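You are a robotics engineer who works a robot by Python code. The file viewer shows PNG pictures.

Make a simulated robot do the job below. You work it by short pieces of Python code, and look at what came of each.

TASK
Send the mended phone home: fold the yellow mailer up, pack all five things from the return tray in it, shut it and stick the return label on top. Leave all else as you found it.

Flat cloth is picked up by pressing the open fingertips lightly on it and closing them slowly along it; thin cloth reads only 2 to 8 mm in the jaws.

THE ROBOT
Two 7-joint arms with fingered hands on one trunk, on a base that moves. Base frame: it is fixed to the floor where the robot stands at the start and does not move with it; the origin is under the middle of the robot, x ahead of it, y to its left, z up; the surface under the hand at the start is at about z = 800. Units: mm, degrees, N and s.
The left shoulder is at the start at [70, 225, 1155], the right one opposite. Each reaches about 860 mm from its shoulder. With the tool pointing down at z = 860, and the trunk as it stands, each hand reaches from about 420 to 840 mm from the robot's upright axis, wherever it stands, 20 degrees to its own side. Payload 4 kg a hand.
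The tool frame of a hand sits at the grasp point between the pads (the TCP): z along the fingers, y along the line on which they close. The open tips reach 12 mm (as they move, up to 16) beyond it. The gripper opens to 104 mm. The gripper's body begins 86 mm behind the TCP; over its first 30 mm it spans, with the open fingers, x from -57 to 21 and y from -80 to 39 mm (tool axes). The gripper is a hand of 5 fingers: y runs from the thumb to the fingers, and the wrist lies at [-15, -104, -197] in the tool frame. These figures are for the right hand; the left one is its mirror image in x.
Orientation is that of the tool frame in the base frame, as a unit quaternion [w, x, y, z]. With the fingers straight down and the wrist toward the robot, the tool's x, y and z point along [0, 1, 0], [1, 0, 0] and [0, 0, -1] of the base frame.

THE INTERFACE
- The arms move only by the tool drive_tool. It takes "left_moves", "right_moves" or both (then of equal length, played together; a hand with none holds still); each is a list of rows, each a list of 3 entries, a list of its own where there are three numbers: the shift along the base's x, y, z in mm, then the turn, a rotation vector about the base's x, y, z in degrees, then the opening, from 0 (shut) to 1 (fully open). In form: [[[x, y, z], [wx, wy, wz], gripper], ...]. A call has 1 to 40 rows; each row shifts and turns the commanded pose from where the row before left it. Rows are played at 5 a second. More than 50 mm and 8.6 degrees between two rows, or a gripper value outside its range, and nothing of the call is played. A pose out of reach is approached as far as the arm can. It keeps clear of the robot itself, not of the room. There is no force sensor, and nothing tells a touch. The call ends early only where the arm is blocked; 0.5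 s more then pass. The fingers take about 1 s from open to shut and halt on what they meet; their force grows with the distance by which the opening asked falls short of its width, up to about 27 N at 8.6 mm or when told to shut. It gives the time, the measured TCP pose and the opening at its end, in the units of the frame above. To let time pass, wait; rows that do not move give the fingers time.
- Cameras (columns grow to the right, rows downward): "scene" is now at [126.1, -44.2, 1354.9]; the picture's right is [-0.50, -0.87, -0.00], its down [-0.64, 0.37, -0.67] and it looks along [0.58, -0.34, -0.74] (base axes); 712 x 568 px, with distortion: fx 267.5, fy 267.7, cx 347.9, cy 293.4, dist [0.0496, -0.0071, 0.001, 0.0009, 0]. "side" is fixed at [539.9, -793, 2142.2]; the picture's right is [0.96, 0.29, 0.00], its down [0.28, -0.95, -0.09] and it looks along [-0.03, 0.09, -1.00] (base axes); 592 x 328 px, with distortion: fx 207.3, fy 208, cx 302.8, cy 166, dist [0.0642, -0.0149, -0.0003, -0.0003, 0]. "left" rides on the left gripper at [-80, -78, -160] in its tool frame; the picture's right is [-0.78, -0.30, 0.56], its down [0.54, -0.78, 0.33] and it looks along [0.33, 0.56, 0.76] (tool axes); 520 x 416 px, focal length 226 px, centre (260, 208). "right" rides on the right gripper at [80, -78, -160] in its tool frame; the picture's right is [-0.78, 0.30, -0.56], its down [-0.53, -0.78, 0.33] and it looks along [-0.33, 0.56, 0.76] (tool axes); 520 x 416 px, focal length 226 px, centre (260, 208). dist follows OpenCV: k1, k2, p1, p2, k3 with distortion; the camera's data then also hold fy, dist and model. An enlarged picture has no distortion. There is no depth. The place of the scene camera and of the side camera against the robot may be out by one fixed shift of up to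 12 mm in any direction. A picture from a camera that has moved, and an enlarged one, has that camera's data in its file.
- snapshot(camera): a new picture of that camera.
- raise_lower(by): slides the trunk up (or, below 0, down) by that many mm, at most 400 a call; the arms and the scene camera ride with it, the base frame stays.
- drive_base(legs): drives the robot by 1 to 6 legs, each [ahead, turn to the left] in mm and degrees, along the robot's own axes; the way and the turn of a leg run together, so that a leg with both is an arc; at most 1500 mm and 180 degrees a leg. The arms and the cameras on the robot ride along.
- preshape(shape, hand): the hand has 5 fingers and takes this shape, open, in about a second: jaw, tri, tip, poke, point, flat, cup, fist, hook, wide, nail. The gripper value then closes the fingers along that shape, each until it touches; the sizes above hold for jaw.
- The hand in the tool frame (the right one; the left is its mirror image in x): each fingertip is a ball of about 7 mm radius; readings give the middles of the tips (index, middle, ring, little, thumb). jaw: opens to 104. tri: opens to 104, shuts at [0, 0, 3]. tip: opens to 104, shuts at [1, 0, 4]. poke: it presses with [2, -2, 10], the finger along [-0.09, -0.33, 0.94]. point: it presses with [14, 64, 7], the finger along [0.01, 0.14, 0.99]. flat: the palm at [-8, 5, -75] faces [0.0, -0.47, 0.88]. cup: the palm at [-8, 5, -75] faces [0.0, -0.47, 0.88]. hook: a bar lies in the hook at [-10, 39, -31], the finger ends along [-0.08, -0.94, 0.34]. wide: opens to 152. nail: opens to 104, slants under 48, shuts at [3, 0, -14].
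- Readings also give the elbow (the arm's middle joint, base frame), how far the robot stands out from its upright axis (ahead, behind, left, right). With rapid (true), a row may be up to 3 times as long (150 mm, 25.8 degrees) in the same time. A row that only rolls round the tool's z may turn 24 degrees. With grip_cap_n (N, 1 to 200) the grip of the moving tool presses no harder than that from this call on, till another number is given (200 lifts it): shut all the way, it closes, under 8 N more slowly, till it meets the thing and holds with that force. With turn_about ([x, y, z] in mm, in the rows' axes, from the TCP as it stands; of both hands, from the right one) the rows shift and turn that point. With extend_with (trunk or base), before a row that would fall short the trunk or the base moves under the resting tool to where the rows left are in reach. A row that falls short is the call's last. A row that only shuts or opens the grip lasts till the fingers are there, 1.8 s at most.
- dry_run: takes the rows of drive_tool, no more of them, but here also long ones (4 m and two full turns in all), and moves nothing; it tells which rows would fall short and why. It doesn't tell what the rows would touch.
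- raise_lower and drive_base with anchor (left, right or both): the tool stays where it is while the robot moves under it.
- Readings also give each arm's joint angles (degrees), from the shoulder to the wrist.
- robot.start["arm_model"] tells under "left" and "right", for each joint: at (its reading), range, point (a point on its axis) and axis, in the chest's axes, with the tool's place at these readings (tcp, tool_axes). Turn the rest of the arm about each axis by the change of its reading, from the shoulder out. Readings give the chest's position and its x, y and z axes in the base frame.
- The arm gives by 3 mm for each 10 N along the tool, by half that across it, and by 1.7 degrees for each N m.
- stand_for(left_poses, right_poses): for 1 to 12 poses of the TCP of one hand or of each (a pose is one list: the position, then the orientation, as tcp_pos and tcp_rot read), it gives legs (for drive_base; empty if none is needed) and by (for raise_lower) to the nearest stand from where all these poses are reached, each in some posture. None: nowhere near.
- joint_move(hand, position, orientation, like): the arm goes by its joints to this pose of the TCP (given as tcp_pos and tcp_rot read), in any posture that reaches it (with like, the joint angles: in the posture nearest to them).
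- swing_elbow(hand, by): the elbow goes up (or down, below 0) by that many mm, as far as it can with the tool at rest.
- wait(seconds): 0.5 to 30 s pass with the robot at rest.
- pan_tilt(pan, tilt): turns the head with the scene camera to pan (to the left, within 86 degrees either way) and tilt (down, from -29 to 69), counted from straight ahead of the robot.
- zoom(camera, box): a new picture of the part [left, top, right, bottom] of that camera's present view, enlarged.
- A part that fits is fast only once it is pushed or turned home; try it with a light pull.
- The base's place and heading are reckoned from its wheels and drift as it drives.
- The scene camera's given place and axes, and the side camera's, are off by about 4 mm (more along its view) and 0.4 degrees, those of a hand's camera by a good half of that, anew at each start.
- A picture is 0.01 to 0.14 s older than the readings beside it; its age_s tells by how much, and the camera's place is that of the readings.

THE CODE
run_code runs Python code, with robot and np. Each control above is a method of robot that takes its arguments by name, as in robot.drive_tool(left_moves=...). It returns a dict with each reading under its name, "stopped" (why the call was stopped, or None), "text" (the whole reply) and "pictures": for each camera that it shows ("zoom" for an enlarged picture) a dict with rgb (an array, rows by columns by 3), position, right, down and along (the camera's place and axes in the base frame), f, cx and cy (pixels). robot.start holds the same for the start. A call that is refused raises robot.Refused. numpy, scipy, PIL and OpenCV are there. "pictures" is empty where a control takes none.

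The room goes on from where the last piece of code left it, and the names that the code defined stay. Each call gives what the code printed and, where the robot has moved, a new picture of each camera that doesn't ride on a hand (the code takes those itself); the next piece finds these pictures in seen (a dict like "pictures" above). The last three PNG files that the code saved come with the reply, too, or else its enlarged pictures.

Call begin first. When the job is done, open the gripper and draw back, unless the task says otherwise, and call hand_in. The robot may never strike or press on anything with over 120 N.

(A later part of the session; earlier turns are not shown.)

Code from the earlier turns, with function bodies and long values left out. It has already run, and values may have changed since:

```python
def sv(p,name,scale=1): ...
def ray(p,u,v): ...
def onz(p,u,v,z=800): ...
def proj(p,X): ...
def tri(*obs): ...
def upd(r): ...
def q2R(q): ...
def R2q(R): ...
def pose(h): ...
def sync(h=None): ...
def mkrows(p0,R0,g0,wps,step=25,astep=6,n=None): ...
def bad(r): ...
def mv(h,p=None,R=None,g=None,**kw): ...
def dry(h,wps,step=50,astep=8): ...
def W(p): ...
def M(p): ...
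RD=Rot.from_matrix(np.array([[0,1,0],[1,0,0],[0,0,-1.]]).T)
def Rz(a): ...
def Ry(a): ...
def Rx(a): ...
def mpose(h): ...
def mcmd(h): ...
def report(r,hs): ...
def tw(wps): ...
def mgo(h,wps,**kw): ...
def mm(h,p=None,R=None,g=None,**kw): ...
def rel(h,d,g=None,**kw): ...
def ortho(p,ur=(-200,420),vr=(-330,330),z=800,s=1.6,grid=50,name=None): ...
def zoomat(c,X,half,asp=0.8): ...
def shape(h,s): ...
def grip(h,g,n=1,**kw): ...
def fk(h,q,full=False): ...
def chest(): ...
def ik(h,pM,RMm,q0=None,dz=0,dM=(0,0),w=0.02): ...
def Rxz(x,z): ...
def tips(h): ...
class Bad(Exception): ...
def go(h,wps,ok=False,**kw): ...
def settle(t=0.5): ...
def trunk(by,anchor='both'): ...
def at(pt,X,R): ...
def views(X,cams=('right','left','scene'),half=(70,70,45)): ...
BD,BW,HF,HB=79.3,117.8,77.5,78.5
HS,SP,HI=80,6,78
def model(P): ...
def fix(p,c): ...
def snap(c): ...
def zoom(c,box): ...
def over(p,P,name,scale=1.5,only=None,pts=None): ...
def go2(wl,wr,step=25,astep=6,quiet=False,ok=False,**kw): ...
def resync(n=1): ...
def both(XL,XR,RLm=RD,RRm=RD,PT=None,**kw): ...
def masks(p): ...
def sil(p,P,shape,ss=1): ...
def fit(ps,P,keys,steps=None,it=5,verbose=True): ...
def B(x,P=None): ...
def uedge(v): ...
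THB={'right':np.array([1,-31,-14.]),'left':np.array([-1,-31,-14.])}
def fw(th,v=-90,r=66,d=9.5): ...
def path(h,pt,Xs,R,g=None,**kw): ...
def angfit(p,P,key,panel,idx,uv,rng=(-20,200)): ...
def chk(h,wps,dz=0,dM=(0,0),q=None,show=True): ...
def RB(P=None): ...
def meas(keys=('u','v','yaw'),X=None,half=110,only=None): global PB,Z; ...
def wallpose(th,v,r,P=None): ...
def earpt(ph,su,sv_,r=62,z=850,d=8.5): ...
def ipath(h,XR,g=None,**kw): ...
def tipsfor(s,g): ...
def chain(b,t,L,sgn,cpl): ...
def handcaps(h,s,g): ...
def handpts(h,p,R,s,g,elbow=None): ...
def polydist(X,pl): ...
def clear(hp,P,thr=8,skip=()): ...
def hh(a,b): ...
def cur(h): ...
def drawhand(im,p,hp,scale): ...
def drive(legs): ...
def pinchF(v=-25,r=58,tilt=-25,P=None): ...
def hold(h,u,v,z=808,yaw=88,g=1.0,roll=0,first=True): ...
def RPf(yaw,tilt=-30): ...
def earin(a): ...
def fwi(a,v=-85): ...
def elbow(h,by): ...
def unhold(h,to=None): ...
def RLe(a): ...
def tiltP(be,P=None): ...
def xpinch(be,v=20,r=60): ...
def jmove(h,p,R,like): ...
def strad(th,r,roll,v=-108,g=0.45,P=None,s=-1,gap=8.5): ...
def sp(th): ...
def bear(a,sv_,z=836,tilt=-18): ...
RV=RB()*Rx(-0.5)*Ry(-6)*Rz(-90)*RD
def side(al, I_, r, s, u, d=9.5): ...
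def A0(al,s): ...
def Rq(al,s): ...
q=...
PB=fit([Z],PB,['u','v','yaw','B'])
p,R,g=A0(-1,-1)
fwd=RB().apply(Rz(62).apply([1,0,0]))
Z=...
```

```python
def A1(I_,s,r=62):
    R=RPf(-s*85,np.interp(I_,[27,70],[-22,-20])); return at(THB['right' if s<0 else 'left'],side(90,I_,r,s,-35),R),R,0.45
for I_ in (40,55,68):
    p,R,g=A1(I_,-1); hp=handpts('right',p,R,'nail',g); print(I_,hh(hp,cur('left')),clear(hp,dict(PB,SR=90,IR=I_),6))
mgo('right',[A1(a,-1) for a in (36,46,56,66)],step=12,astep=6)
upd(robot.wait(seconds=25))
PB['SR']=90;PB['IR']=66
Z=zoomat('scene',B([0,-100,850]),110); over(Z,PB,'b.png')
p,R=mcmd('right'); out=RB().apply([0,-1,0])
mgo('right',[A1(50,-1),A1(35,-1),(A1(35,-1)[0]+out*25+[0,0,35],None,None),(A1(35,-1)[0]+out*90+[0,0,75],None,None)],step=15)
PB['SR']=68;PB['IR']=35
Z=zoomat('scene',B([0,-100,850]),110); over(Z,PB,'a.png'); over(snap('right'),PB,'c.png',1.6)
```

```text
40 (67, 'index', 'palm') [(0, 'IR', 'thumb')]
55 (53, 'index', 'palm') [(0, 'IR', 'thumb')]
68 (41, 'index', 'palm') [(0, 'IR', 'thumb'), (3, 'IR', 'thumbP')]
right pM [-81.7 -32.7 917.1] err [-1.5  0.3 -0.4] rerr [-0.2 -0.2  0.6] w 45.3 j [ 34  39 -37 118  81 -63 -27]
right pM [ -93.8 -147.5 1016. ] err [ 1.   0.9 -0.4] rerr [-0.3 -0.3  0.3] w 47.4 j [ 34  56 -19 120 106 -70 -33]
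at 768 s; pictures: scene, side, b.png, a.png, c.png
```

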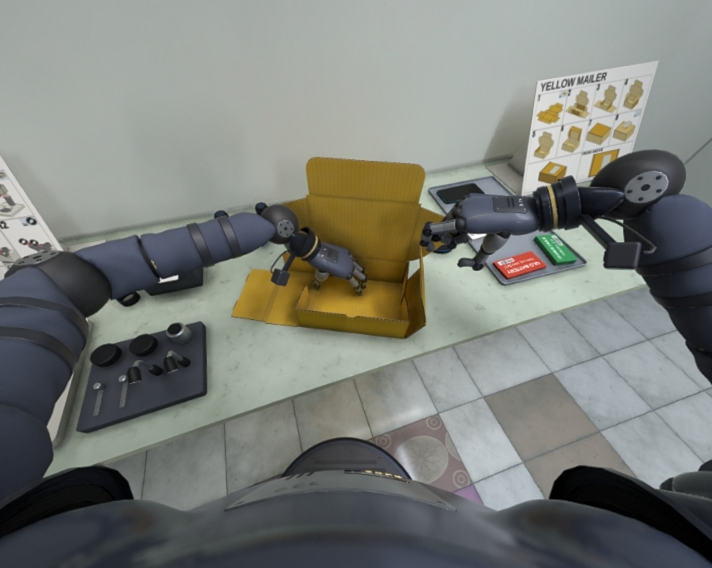

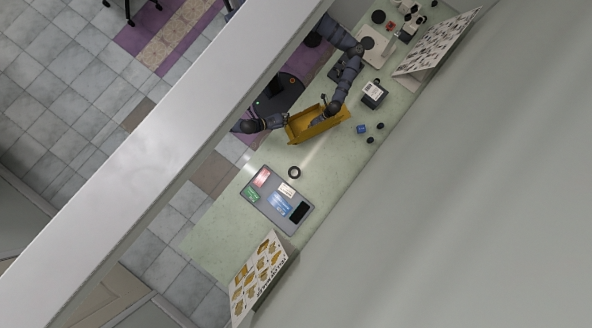

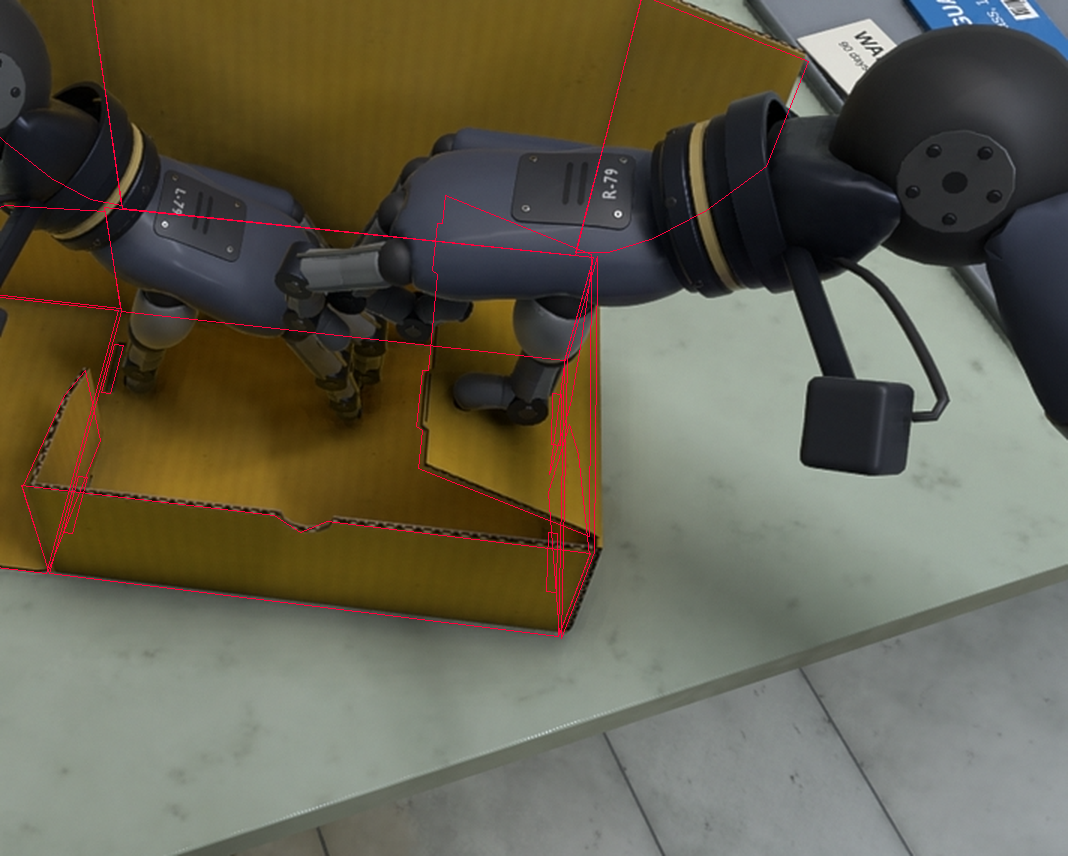

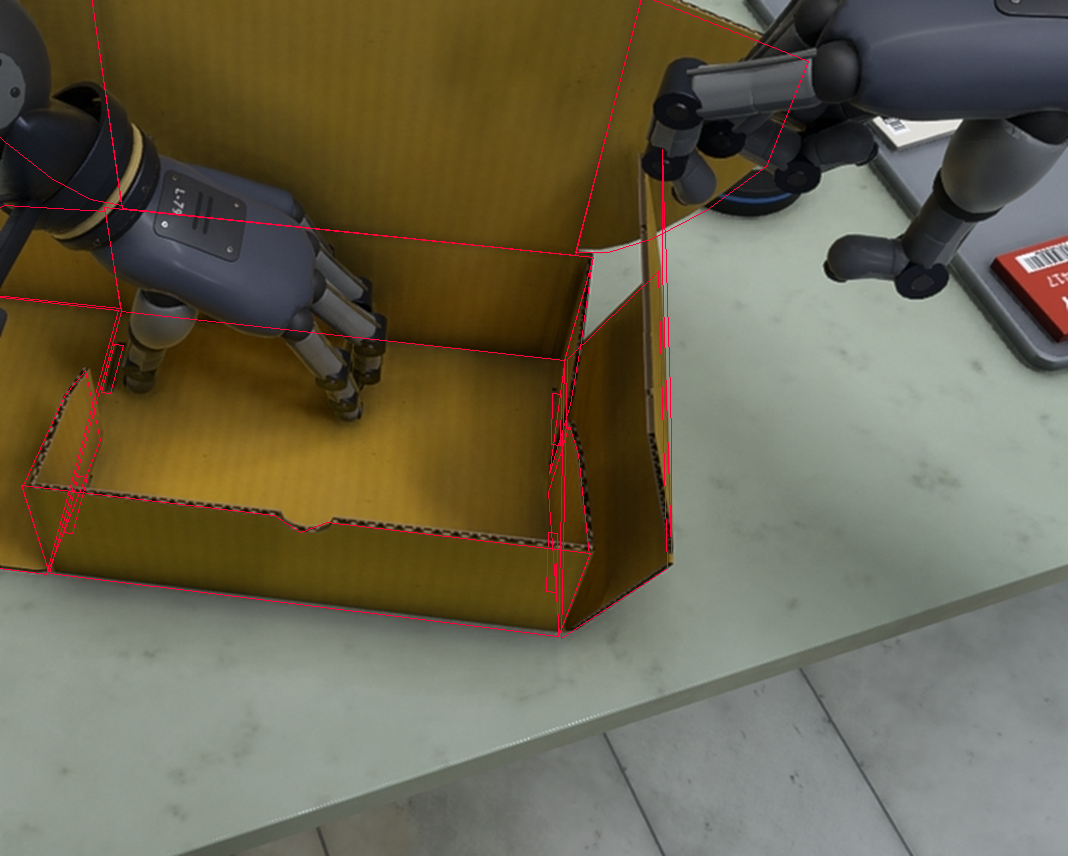

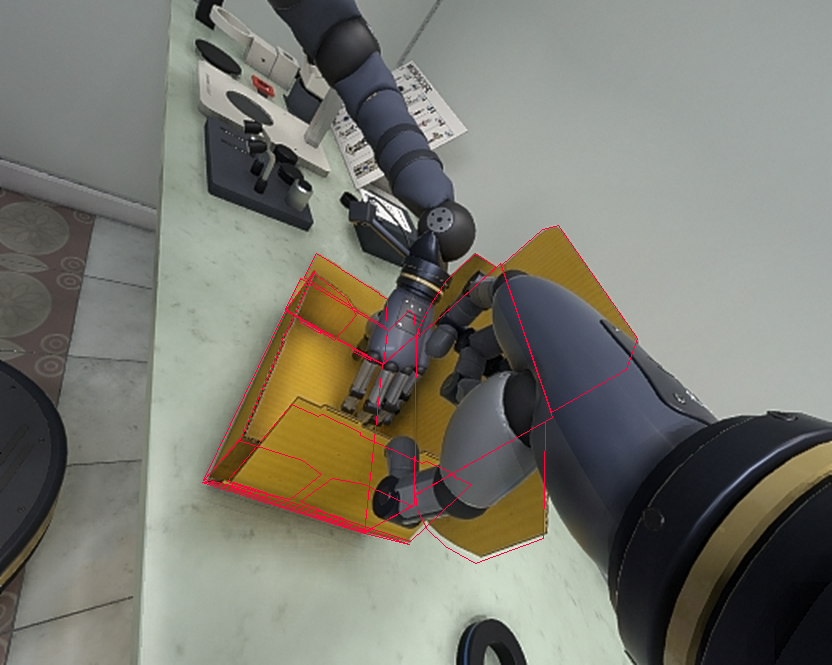

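```python
import inspect
print(PB)
print(mpose('left'),mpose('right'))
p=snap('scene'); sv(p,'s.png',1.5)
r=snap('right'); sv(r,'r.png',1.5)
l=snap('left'); sv(l,'l.png',1.5)
```

```text
{'u': -45.75, 'v': -7.5, 'yaw': -7.1875, 'F': 90, 'FR': 95, 'FL': 96, 'B': 89.0, 'L': 0, 'BR': 95, 'SR': 68, 'IR': 35}
(array([ -8.46,  33.89, 813.  ]), Rotation.from_matrix(array([[ 0.99, -0.1 ,  0.11],
                            [-0.1 , -0.99, -0.02],
                            [ 0.11,  0.01, -0.99]]))) (array([ -93.82, -147.52, 1016.  ]), Rotation.from_matrix(array([[-0.98,  0.19,  0.08],
                            [ 0.21,  0.91,  0.36],
                            [-0.01,  0.37, -0.93]])))
at 768 s; pictures: s.png, r.png, l.png
```

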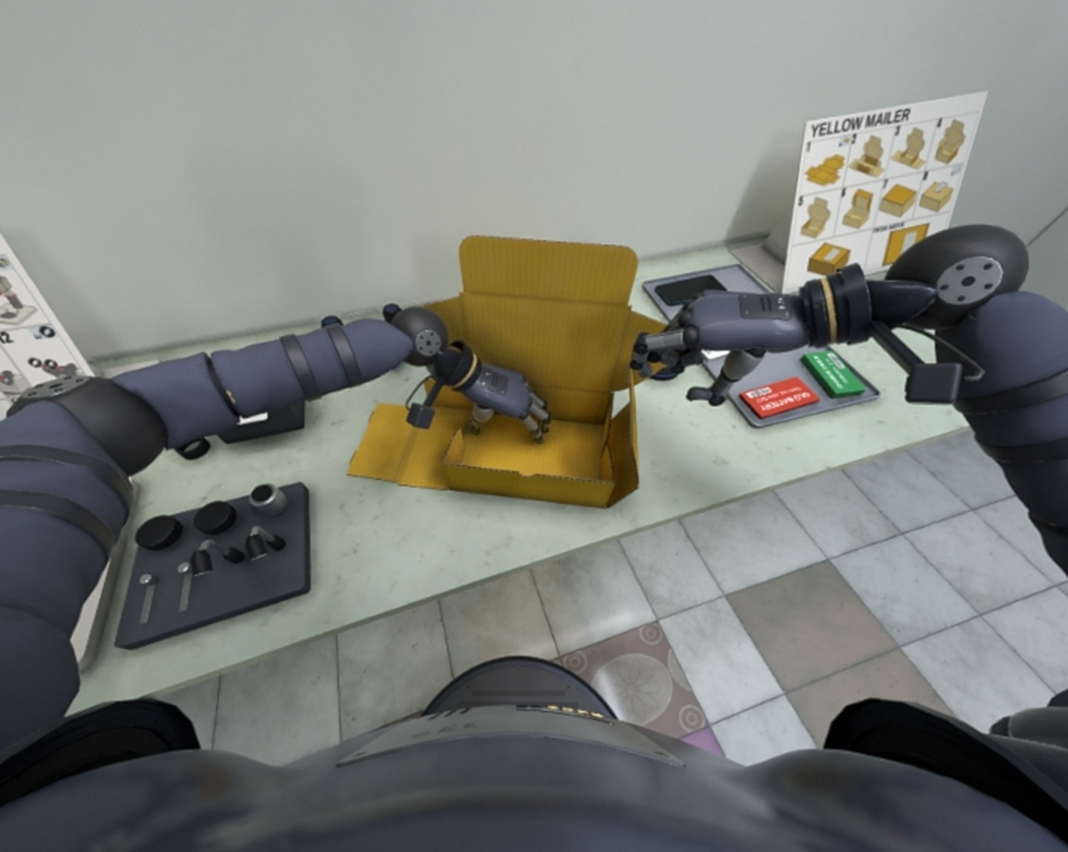

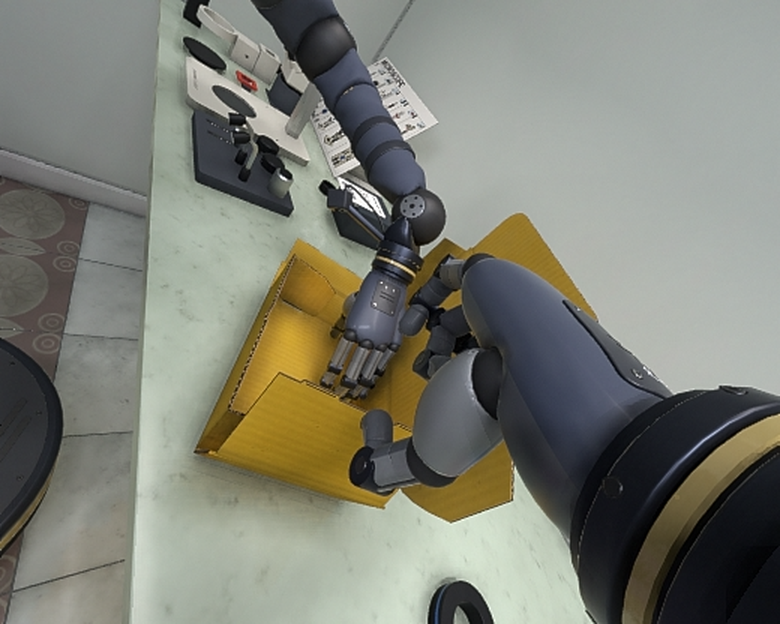

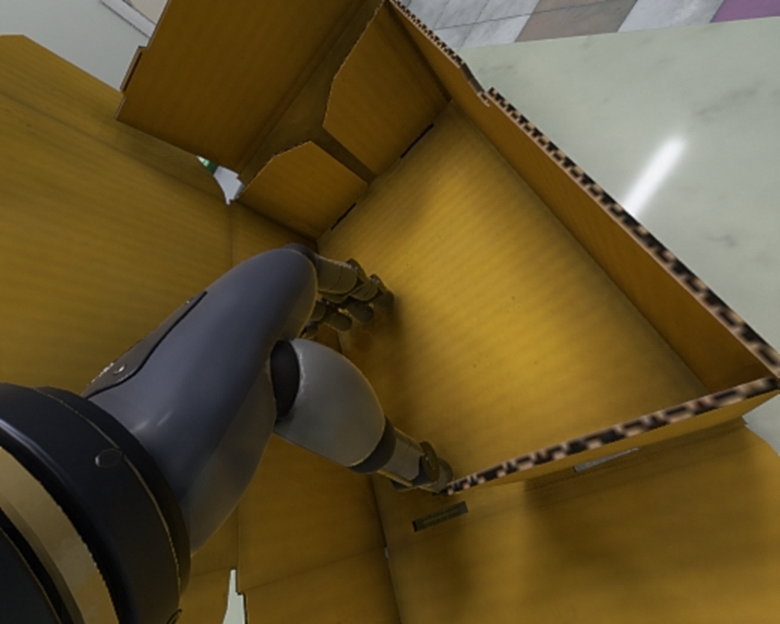

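```python
def toB(X,P=None):
    P=P or PB; return Rz(-P['yaw']).apply(np.array(X,float)-np.array([P['u'],P['v'],0]))
def wz(al,I_,r,d=9.0):
    a=np.radians(al);h=np.radians(al+I_/2);b=np.radians(al+I_)
    return np.array([HS*np.cos(a)+SP*np.cos(h)+r*np.cos(b)+d*np.sin(b), 801+HS*np.sin(a)+SP*np.sin(h)+r*np.sin(b)-d*np.cos(b)])
def jawFT(Fp,Tp,s,u=-11,yaw=88):
    Fp=np.array(Fp,float);Tp=np.array(Tp,float); d=Fp-Tp; D=np.linalg.norm(d); g=np.clip((D-15)/104,0,1)
    tilt=-np.degrees(np.arctan2(d[1],-d[0])); R=RPf(-s*yaw,tilt); m=(Fp+Tp)/2
    X=B([u,s*(BW+1.5+m[0]),m[1]])-R.apply([0,0,3.]); return X,R,float(g)
def jawF(Fp,tilt,g,s,**k):
    D=15+104*g; t=np.radians(-tilt); Tp=np.array(Fp)+D*np.array([np.cos(t),-np.sin(t)]); return jawFT(Fp,Tp,s,**k)
shape('right','jaw')
print(toB(tips('left')).round(0))
for al,I_ in [(68,30),(80,35),(90,40),(90,60),(90,75),(90,90),(90,105),(90,120),(90,135),(90,150),(90,165),(90,178)]:
    print(al,I_,wz(al,I_,58).round(1))
wp=[jawF(wz(al,I_,58),-15,0.9,-1) for al,I_ in [(68,25),(80,35),(90,40),(90,60),(90,75),(90,90)]]
wp+=[jawFT(wz(90,I_,58),(9,z),-1) for I_,z in [(90,868),(105,864),(120,858),(135,849),(150,840),(165,832),(178,827)]]
chk('right',wp)
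L=cur('left')
for w,(al,I_) in zip(wp,[(68,25),(80,35),(90,40),(90,60),(90,75),(90,90),(90,90),(90,105),(90,120),(90,135),(90,150),(90,165),(90,178)]):
    hp=handpts('right',w[0],w[1],'jaw',w[2]); P=dict(PB,SR=al,IR=I_)
    print(al,I_,round(w[2],2),clear(hp,P,5),hh(hp,L),clear(L,P,8,skip=('base',)))
```

```text
[[ 27.  -9. 809.]
 [ 45.  -7. 810.]
 [ 60.  -8. 815.]
 [ 73.  -5. 835.]
 [ 32. 100. 809.]]
68 30 [ 31.5 939.8]
80 35 [ -3.2 942.1]
90 40 [-32.4 936.9]
90 60 [-48.7 923. ]
90 75 [-57.3 909.5]
90 90 [-62.2 894.2]
90 105 [-63.1 878.3]
90 120 [-59.9 862.8]
90 135 [-52.9 848.6]
90 150 [-42.6 836.8]
90 165 [-29.7 828.1]
90 178 [-17.  823.5]
right [ -83. -214.  928.] [ 24  60 -18 111 107 -73 -51] 0.0 elbow [-362. -496. 1008.] wrist [ -92. -366. 1092.]
right [ -78. -174.  931.] [ 29  55 -23 113 101 -73 -45] 0.0 elbow [-339. -479.  995.] wrist [ -87. -326. 1094.]
right [ -74. -145.  926.] [ 31  51 -26 114  97 -72 -41] 0.0 elbow [-323. -464.  983.] wrist [ -84. -297. 1089.]
right [ -72. -129.  912.] [ 31  48 -28 113  94 -71 -41] 0.0 elbow [-318. -454.  973.] wrist [ -82. -281. 1075.]
right [ -71. -120.  898.] [ 30  47 -30 113  92 -70 -41] 0.0 elbow [-318. -448.  965.] wrist [ -81. -273. 1062.]
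right [ -70. -116.  883.] [ 29  46 -31 112  90 -68 -42] 0.0 elbow [-320. -445.  960.] wrist [ -80. -268. 1047.]
right [-68. -99. 884.] [ 27  44 -29 111  92 -65 -45] 0.0 elbow [-325. -437.  949.] wrist [ -80. -265. 1033.]
right [-68. -98. 874.] [ 32  43 -34 112  84 -70 -38] 0.0 elbow [-304. -430.  955.] wrist [ -76. -240. 1047.]
right [-68. -99. 863.] [ 36  41 -39 111  79 -75 -33] 0.0 elbow [-288. -421.  959.] wrist [ -72. -218. 1053.]
right [ -69. -103.  852.] [ 37  41 -41 111  76 -77 -31] 0.0 elbow [-281. -418.  961.] wrist [ -71. -207. 1050.]
right [ -69. -108.  841.] [ 38  40 -43 110  73 -79 -31] 0.0 elbow [-278. -416.  961.] wrist [ -69. -201. 1045.]
right [ -70. -114.  833.] [ 38  40 -44 110  72 -80 -31] 0.0 elbow [-278. -415.  961.] wrist [ -69. -199. 1040.]
right [ -71. -120.  828.] [ 38  40 -45 109  71 -81 -30] 0.0 elbow [-277. -416.  962.] wrist [ -68. -198. 1038.]
68 25 0.9 [(-3, 'IR', 'middleM'), (-2, 'IR', 'middle'), (1, 'IR', 'index'), (2, 'IR', 'ring'), (2, 'IR', 'ringM')] (151, 'ring', 'middleP') [(-2, 'B', 'little'), (-2, 'B', 'littleM'), (-2, 'L', 'palm'), (0, 'B', 'littleP'), (1, 'L', 'littleP'), (2, 'table', 'thumb'), (3, 'table', 'index'), (4, 'table', 'middle'), (5, 'L', 'littleM')]
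80 35 0.9 [(1, 'IR', 'index'), (1, 'IR', 'middle'), (2, 'IR', 'middleM'), (3, 'IR', 'ring')] (121, 'ring', 'middleP') [(-2, 'B', 'little'), (-2, 'B', 'littleM'), (-2, 'L', 'palm'), (0, 'B', 'littleP'), (1, 'L', 'littleP'), (2, 'table', 'thumb'), (3, 'table', 'index'), (4, 'table', 'middle'), (5, 'L', 'littleM')]
90 40 0.9 [(0, 'IR', 'index'), (0, 'IR', 'middle'), (3, 'IR', 'ring')] (94, 'ring', 'middleP') [(-2, 'B', 'little'), (-2, 'B', 'littleM'), (-2, 'L', 'palm'), (0, 'B', 'littleP'), (1, 'L', 'littleP'), (2, 'table', 'thumb'), (3, 'table', 'index'), (4, 'table', 'middle'), (5, 'L', 'littleM')]
90 60 0.9 [(0, 'IR', 'index'), (0, 'IR', 'middle'), (3, 'IR', 'ring')] (73, 'ring', 'middleP') [(-2, 'B', 'little'), (-2, 'B', 'littleM'), (-2, 'L', 'palm'), (0, 'B', 'littleP'), (1, 'L', 'littleP'), (2, 'table', 'thumb'), (3, 'table', 'index'), (4, 'table', 'middle'), (5, 'L', 'littleM')]
90 75 0.9 [(-1, 'IR', 'middle'), (0, 'IR', 'index'), (3, 'IR', 'ring')] (59, 'ring', 'middleP') [(-2, 'B', 'little'), (-2, 'B', 'littleM'), (-2, 'L', 'palm'), (0, 'B', 'littleP'), (1, 'L', 'littleP'), (2, 'table', 'thumb'), (3, 'table', 'index'), (4, 'table', 'middle'), (5, 'L', 'littleM')]
90 90 0.9 [(-1, 'IR', 'middle'), (0, 'IR', 'index'), (3, 'IR', 'ring')] (47, 'ring', 'middleP') [(-2, 'B', 'little'), (-2, 'B', 'littleM'), (-2, 'L', 'palm'), (0, 'B', 'littleP'), (1, 'L', 'littleP'), (2, 'table', 'thumb'), (3, 'table', 'index'), (4, 'table', 'middle'), (5, 'L', 'littleM')]
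90 90 0.59 [(-1, 'IR', 'index'), (-1, 'IR', 'middle'), (1, 'SR', 'thumb'), (3, 'IR', 'ring')] (47, 'ring', 'middleP') [(-2, 'B', 'little'), (-2, 'B', 'littleM'), (-2, 'L', 'palm'), (0, 'B', 'littleP'), (1, 'L', 'littleP'), (2, 'table', 'thumb'), (3, 'table', 'index'), (4, 'table', 'middle'), (5, 'L', 'littleM')]
90 105 0.56 [(-1, 'IR', 'index'), (-1, 'IR', 'middle'), (1, 'SR', 'thumb'), (3, 'IR', 'ring')] (38, 'ring', 'middleP') [(-2, 'B', 'little'), (-2, 'B', 'littleM'), (-2, 'L', 'palm'), (0, 'B', 'littleP'), (1, 'L', 'littleP'), (2, 'table', 'thumb'), (3, 'table', 'index'), (4, 'table', 'middle'), (5, 'L', 'littleM')]
90 120 0.52 [(-1, 'IR', 'middle'), (0, 'IR', 'index'), (1, 'SR', 'thumb'), (2, 'IR', 'ring')] (31, 'ringM', 'middleP') [(-2, 'B', 'little'), (-2, 'B', 'littleM'), (-2, 'L', 'palm'), (0, 'B', 'littleP'), (1, 'L', 'littleP'), (2, 'table', 'thumb'), (3, 'table', 'index'), (4, 'table', 'middle'), (5, 'L', 'littleM')]
90 135 0.45 [(-1, 'IR', 'middle'), (0, 'IR', 'index'), (0, 'SR', 'thumb'), (2, 'IR', 'ring')] (29, 'ringM', 'middleP') [(-2, 'B', 'little'), (-2, 'B', 'littleM'), (-2, 'L', 'palm'), (0, 'B', 'littleP'), (1, 'L', 'littleP'), (2, 'table', 'thumb'), (3, 'table', 'index'), (4, 'table', 'middle'), (5, 'L', 'littleM')]
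90 150 0.35 [(-1, 'IR', 'middle'), (0, 'IR', 'index'), (0, 'SR', 'thumb'), (2, 'IR', 'ring')] (32, 'ringP', 'middleP') [(-2, 'B', 'little'), (-2, 'B', 'littleM'), (-2, 'L', 'palm'), (0, 'B', 'littleP'), (1, 'L', 'littleP'), (2, 'table', 'thumb'), (3, 'table', 'index'), (4, 'table', 'middle'), (5, 'L', 'littleM')]
90 165 0.23 [(0, 'IR', 'index'), (0, 'IR', 'middle'), (0, 'SR', 'thumb'), (1, 'IR', 'ring')] (36, 'ringP', 'middleP') [(-2, 'B', 'little'), (-2, 'B', 'littleM'), (-2, 'L', 'palm'), (0, 'B', 'littleP'), (1, 'L', 'littleP'), (2, 'table', 'thumb'), (3, 'table', 'index'), (4, 'table', 'middle'), (5, 'L', 'littleM')]
90 178 0.11 [(0, 'IR', 'middle'), (0, 'SR', 'thumb'), (1, 'BR', 'middle'), (1, 'FR', 'middle'), (1, 'IR', 'index'), (1, 'IR', 'ring'), (2, 'BR', 'ring'), (2, 'FR', 'index'), (4, 'IR', 'little')] (44, 'ringP', 'middleP') [(-2, 'B', 'little'), (-2, 'B', 'littleM'), (-2, 'L', 'palm'), (0, 'B', 'littleP'), (1, 'L', 'littleP'), (2, 'table', 'thumb'), (3, 'table', 'index'), (4, 'table', 'middle'), (5, 'L', 'littleM')]
at 768 s; pictures: scene, side
```

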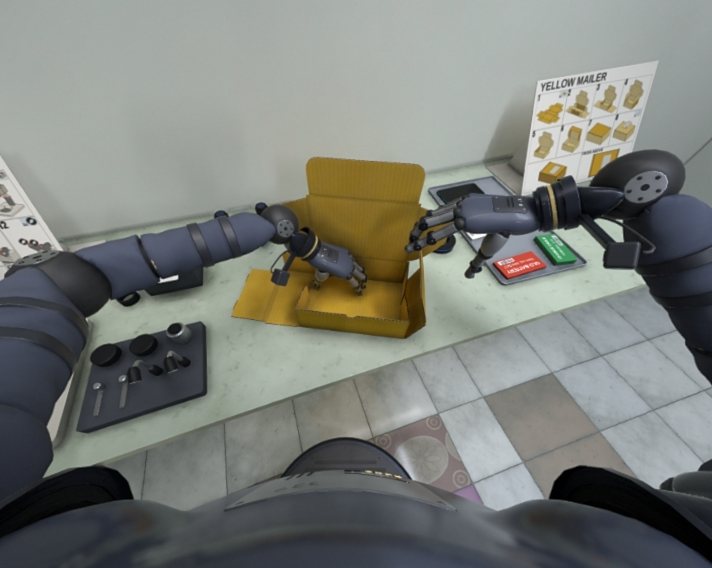

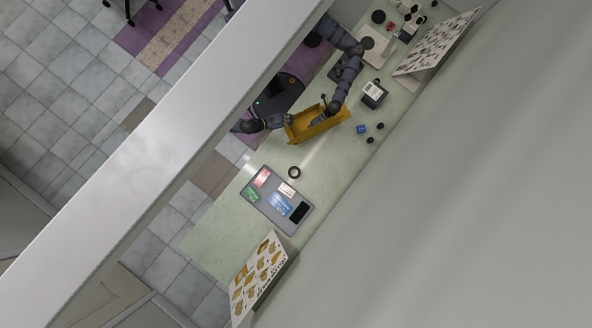

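```python
w0=jawF(wz(68,25,58)+[25,0],-22,0.9,-1)
mgo('right',[(w0[0]+[0,0,80],w0[1],0.9),w0],step=25,astep=6)
wp=[jawF(wz(al,I_,58),t,0.9,-1) for al,I_,t in [(68,25,-22),(80,35,-20),(90,40,-18),(90,60,-15),(90,75,-15)]]
mgo('right',wp,step=6,astep=3)
PB.update(SR=90,IR=75)
r=snap('right'); over(r,PB,'r.png',1.5,only=['SR','IR','F','base'])
l=snap('left'); over(l,PB,'l.png',1.5,only=['SR','IR','F','base'])
z=zoomat('scene',B([0,-60,860]),110); over(z,PB,'z.png',1.2,only=['SR','IR','F','base'])
```

```text
right pM [ -86.5 -236.9  923.4] err [-0.6  0.1  1.5] rerr [ 0.2 -0.1  0.2] w 94.7 j [ 15  59 -10 107 114 -74 -61]
right pM [ -70.6 -117.9  898.7] err [0.5 2.5 0.4] rerr [-0.1 -0.1  0.2] w 95.2 j [ 30  46 -29 112  91 -70 -41]
at 776 s; pictures: scene, side, r.png, l.png, z.png
```

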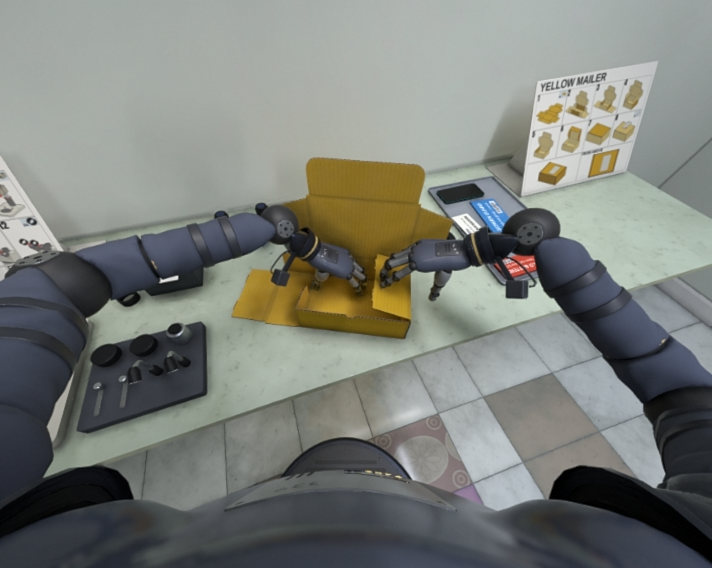

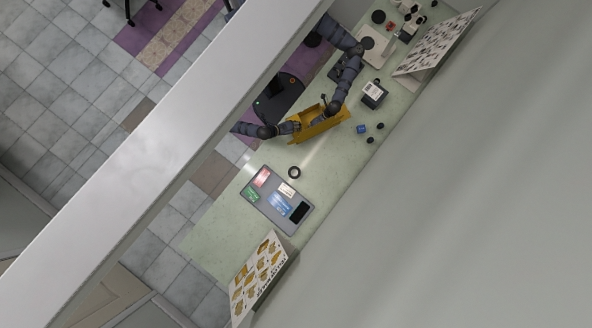

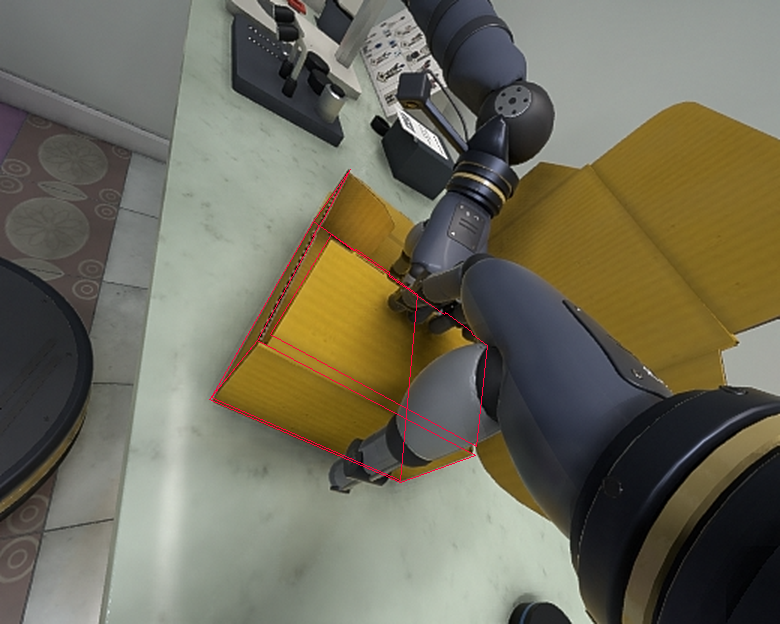

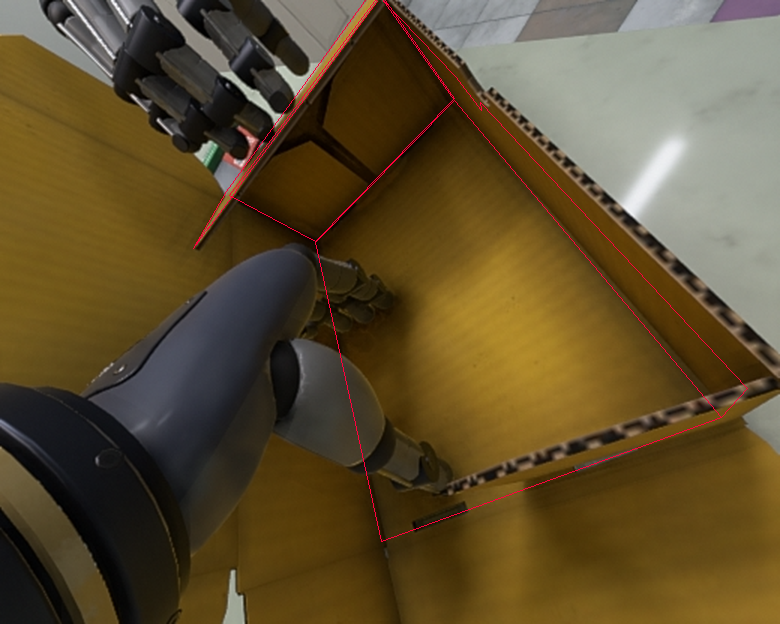

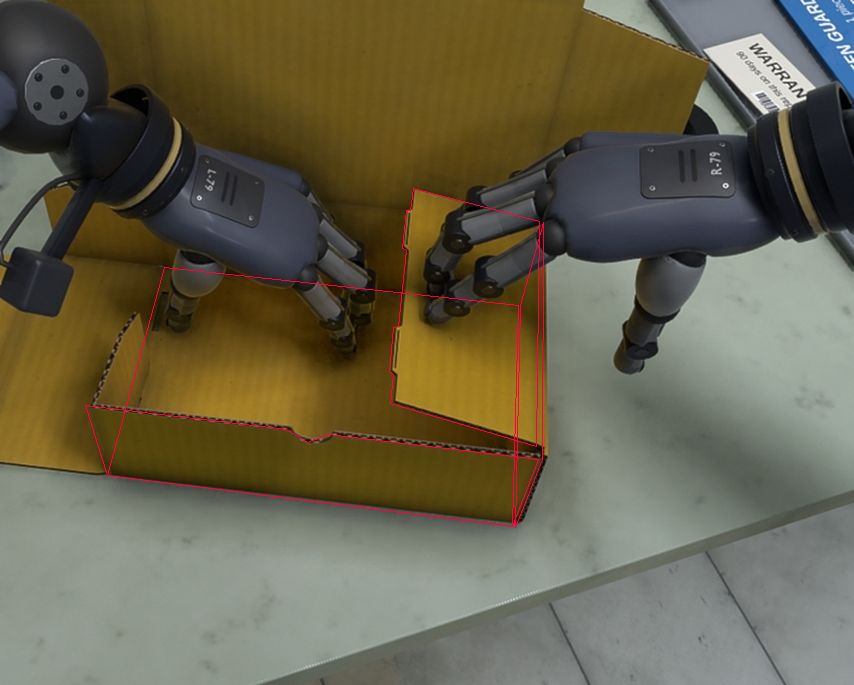

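```python
wp=[jawF(wz(90,90,58),-15,0.9,-1)]
mgo('right',wp,step=6,astep=3,quiet=True)
a=jawF(wz(90,90,58),-15,0.9,-1); b=jawFT(wz(90,90,58),(10.5,868),-1)
def lerpw(a,b,n):
    from scipy.spatial.transform import Slerp, Rotation as Ro
    S=Slerp([0,1],Ro.concatenate([a[1],b[1]])); return [(a[0]+(b[0]-a[0])*t,S(t),a[2]+(b[2]-a[2])*t) for t in np.linspace(0,1,n+1)[1:]]
mgo('right',lerpw(a,b,6),step=6,astep=3)
print(toB(tips('right')).round(0))
wp=[jawFT(wz(90,I_,58),(10.5,z),-1) for I_,z in [(97,866),(105,864),(112,861),(120,858),(128,853)]]
mgo('right',wp,step=4,astep=2)
print(toB(tips('right')).round(0))
PB.update(SR=90,IR=128)
r=snap('right'); over(r,PB,'r.png',1.5,only=['SR','IR','F','base'])
l=snap('left'); over(l,PB,'l.png',1.5,only=['SR','IR','F','base'])
z=zoomat('scene',B([0,-60,860]),110); over(z,PB,'z.png',1.2,only=['SR','IR','F','base'])
```

```text
right pM [-69.3 -99.7 882.2] err [-0.8  0.1 -1.7] rerr [-0.2  0.1  0.1] w 54.8 j [ 27  44 -29 111  92 -66 -45]
[[ -16.  -61.  891.]
 [   1.  -58.  891.]
 [  16.  -59.  895.]
 [  31.  -63.  908.]
 [ -14. -123.  869.]]
right pM [ -68.5 -100.2  857.8] err [0.2 1.5 0.8] rerr [-0.  -0.1  0.3] w 52.6 j [ 37  41 -40 111  77 -76 -32]
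[[ -15.  -61.  855.]
 [   1.  -62.  855.]
 [  18.  -62.  858.]
 [  33.  -60.  871.]
 [ -12. -129.  854.]]
at 781 s; pictures: scene, side, r.png, l.png, z.png
```

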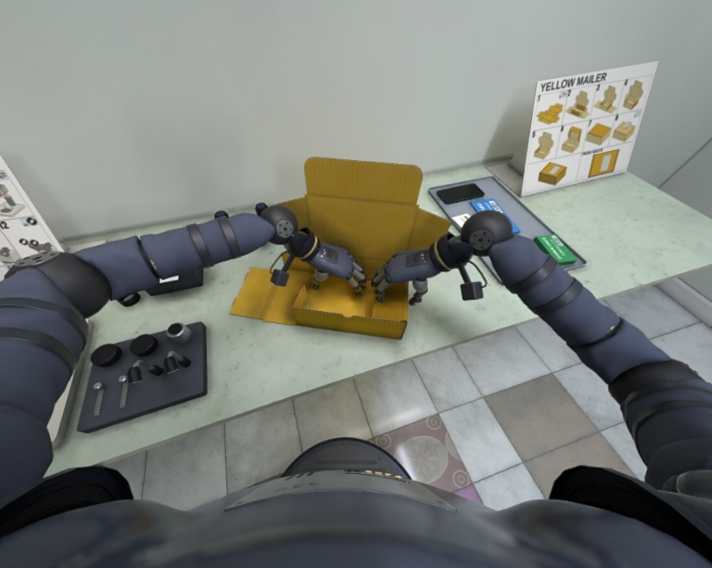

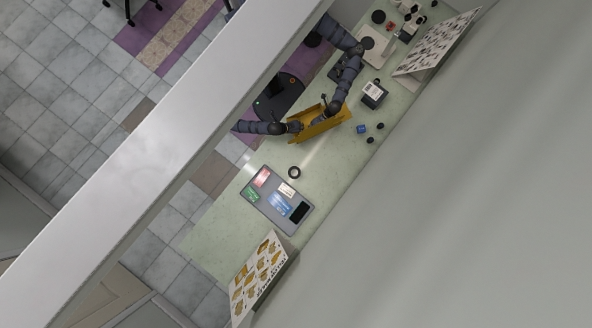

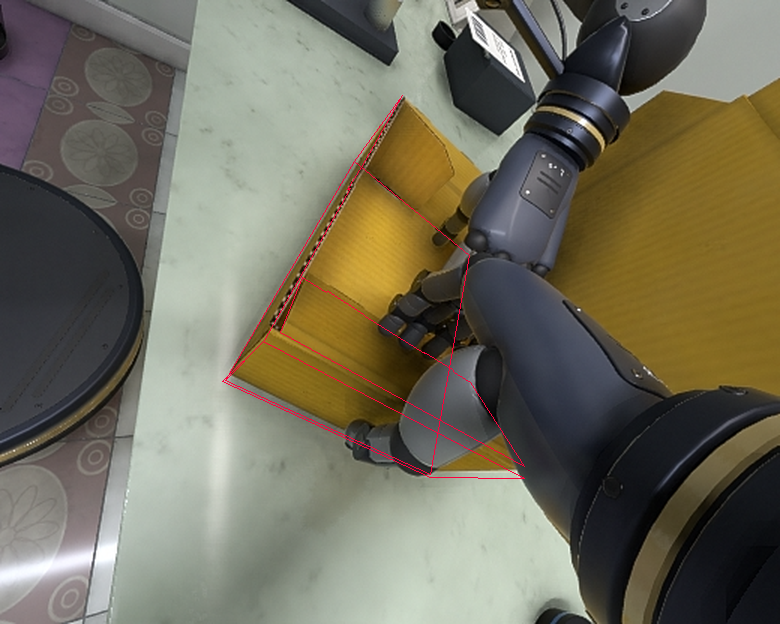

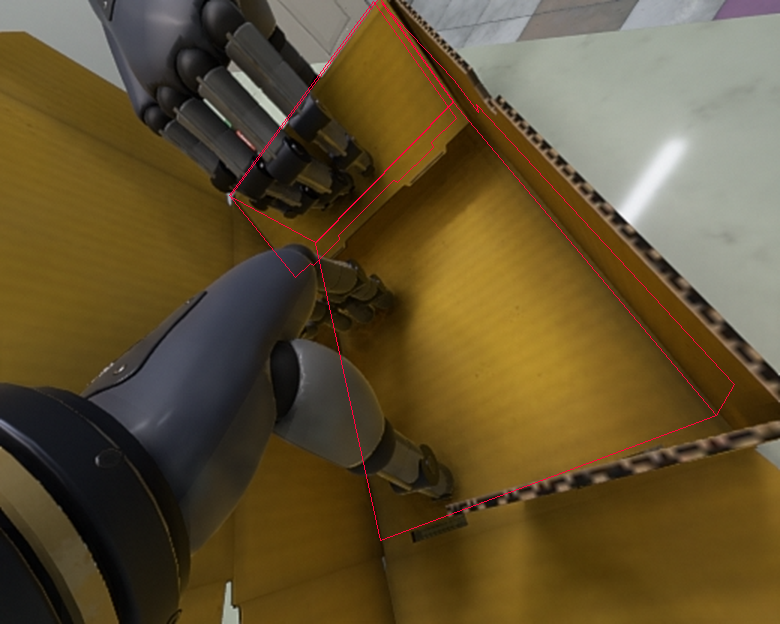

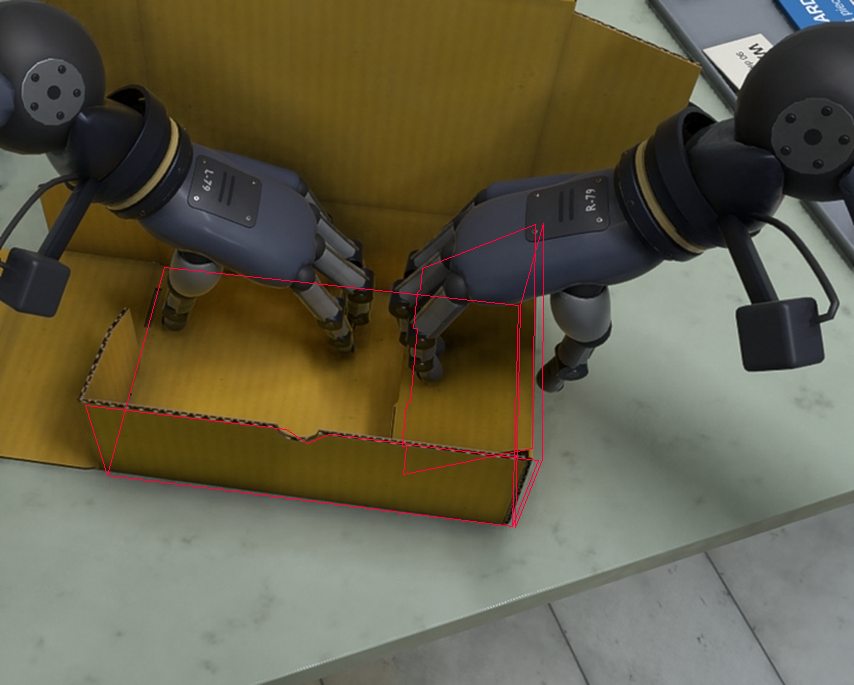

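```python
P=dict(PB); d=RB().apply([0,6,0]); P['u']+=d[0];P['v']+=d[1]
P['yaw']-=0.5
over(r,P,'r.png',1.5,only=['SR','IR','F','base'])
over(l,P,'l.png',1.5,only=['SR','IR','F','base'])
over(z,P,'z.png',1.2,only=['SR','IR','F','base','SL','IL','L'])
```

```text
at 781 s; pictures: r.png, l.png, z.png
```

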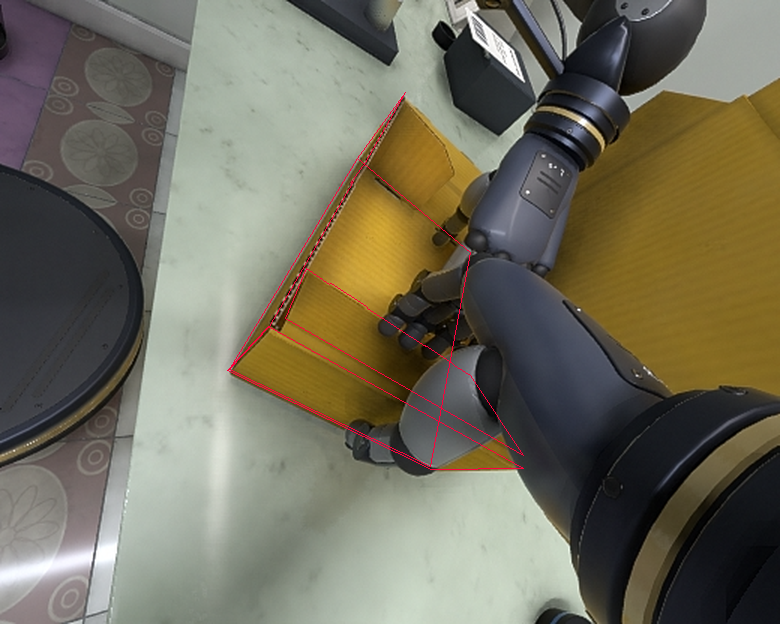

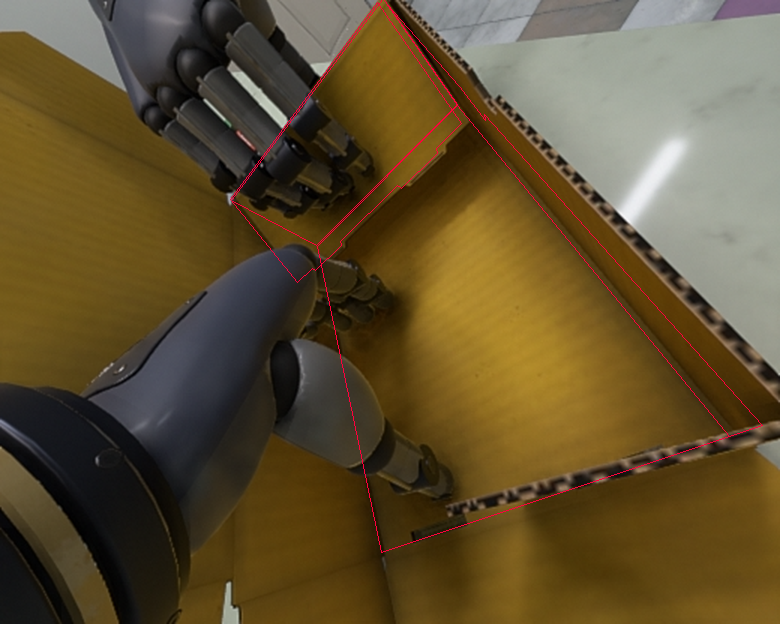

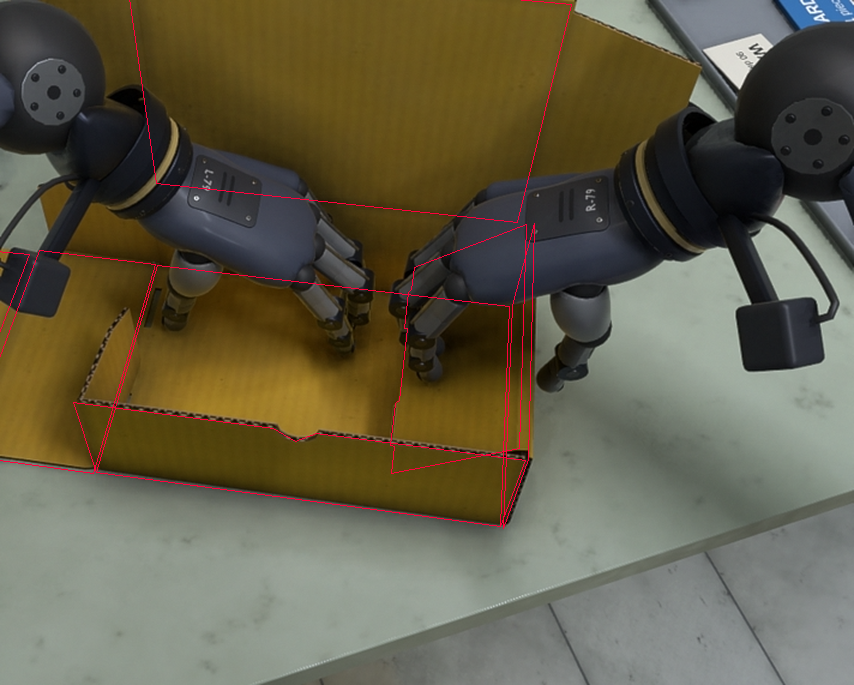

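```python
d=RB().apply([0,5,0]); PB['u']+=d[0];PB['v']+=d[1]; PB['yaw']-=0.4
wp=[jawFT(wz(90,I_,58),(10.5,z),-1) for I_,z in [(131,851),(135,849),(142,845),(150,840),(157,836),(165,832),(171,829)]]
mgo('right',wp,step=3,astep=2)
print(toB(tips('right')).round(0))
PB.update(SR=90,IR=171)
r=snap('right'); over(r,PB,'r.png',1.5,only=['SR','IR','F','base'])
l=zoomat('left',B([0,-100,830]),80); over(l,None,'l.png',1.5)
z=zoomat('scene',B([0,-60,860]),110); over(z,PB,'z.png',1.2,only=['SR','IR','F','base'])
```

```text
right pM [ -70.  -108.4  837.3] err [0.8 4.  7. ] rerr [ 0.1 -0.2  0.1] w 28.0 j [ 38  40 -44 110  72 -80 -30]
[[ -16.  -91.  833.]
 [   1.  -90.  832.]
 [  18.  -92.  835.]
 [  33.  -89.  847.]
 [ -12. -126.  839.]]
at 784 s; pictures: scene, side, r.png, l.png, z.png
```

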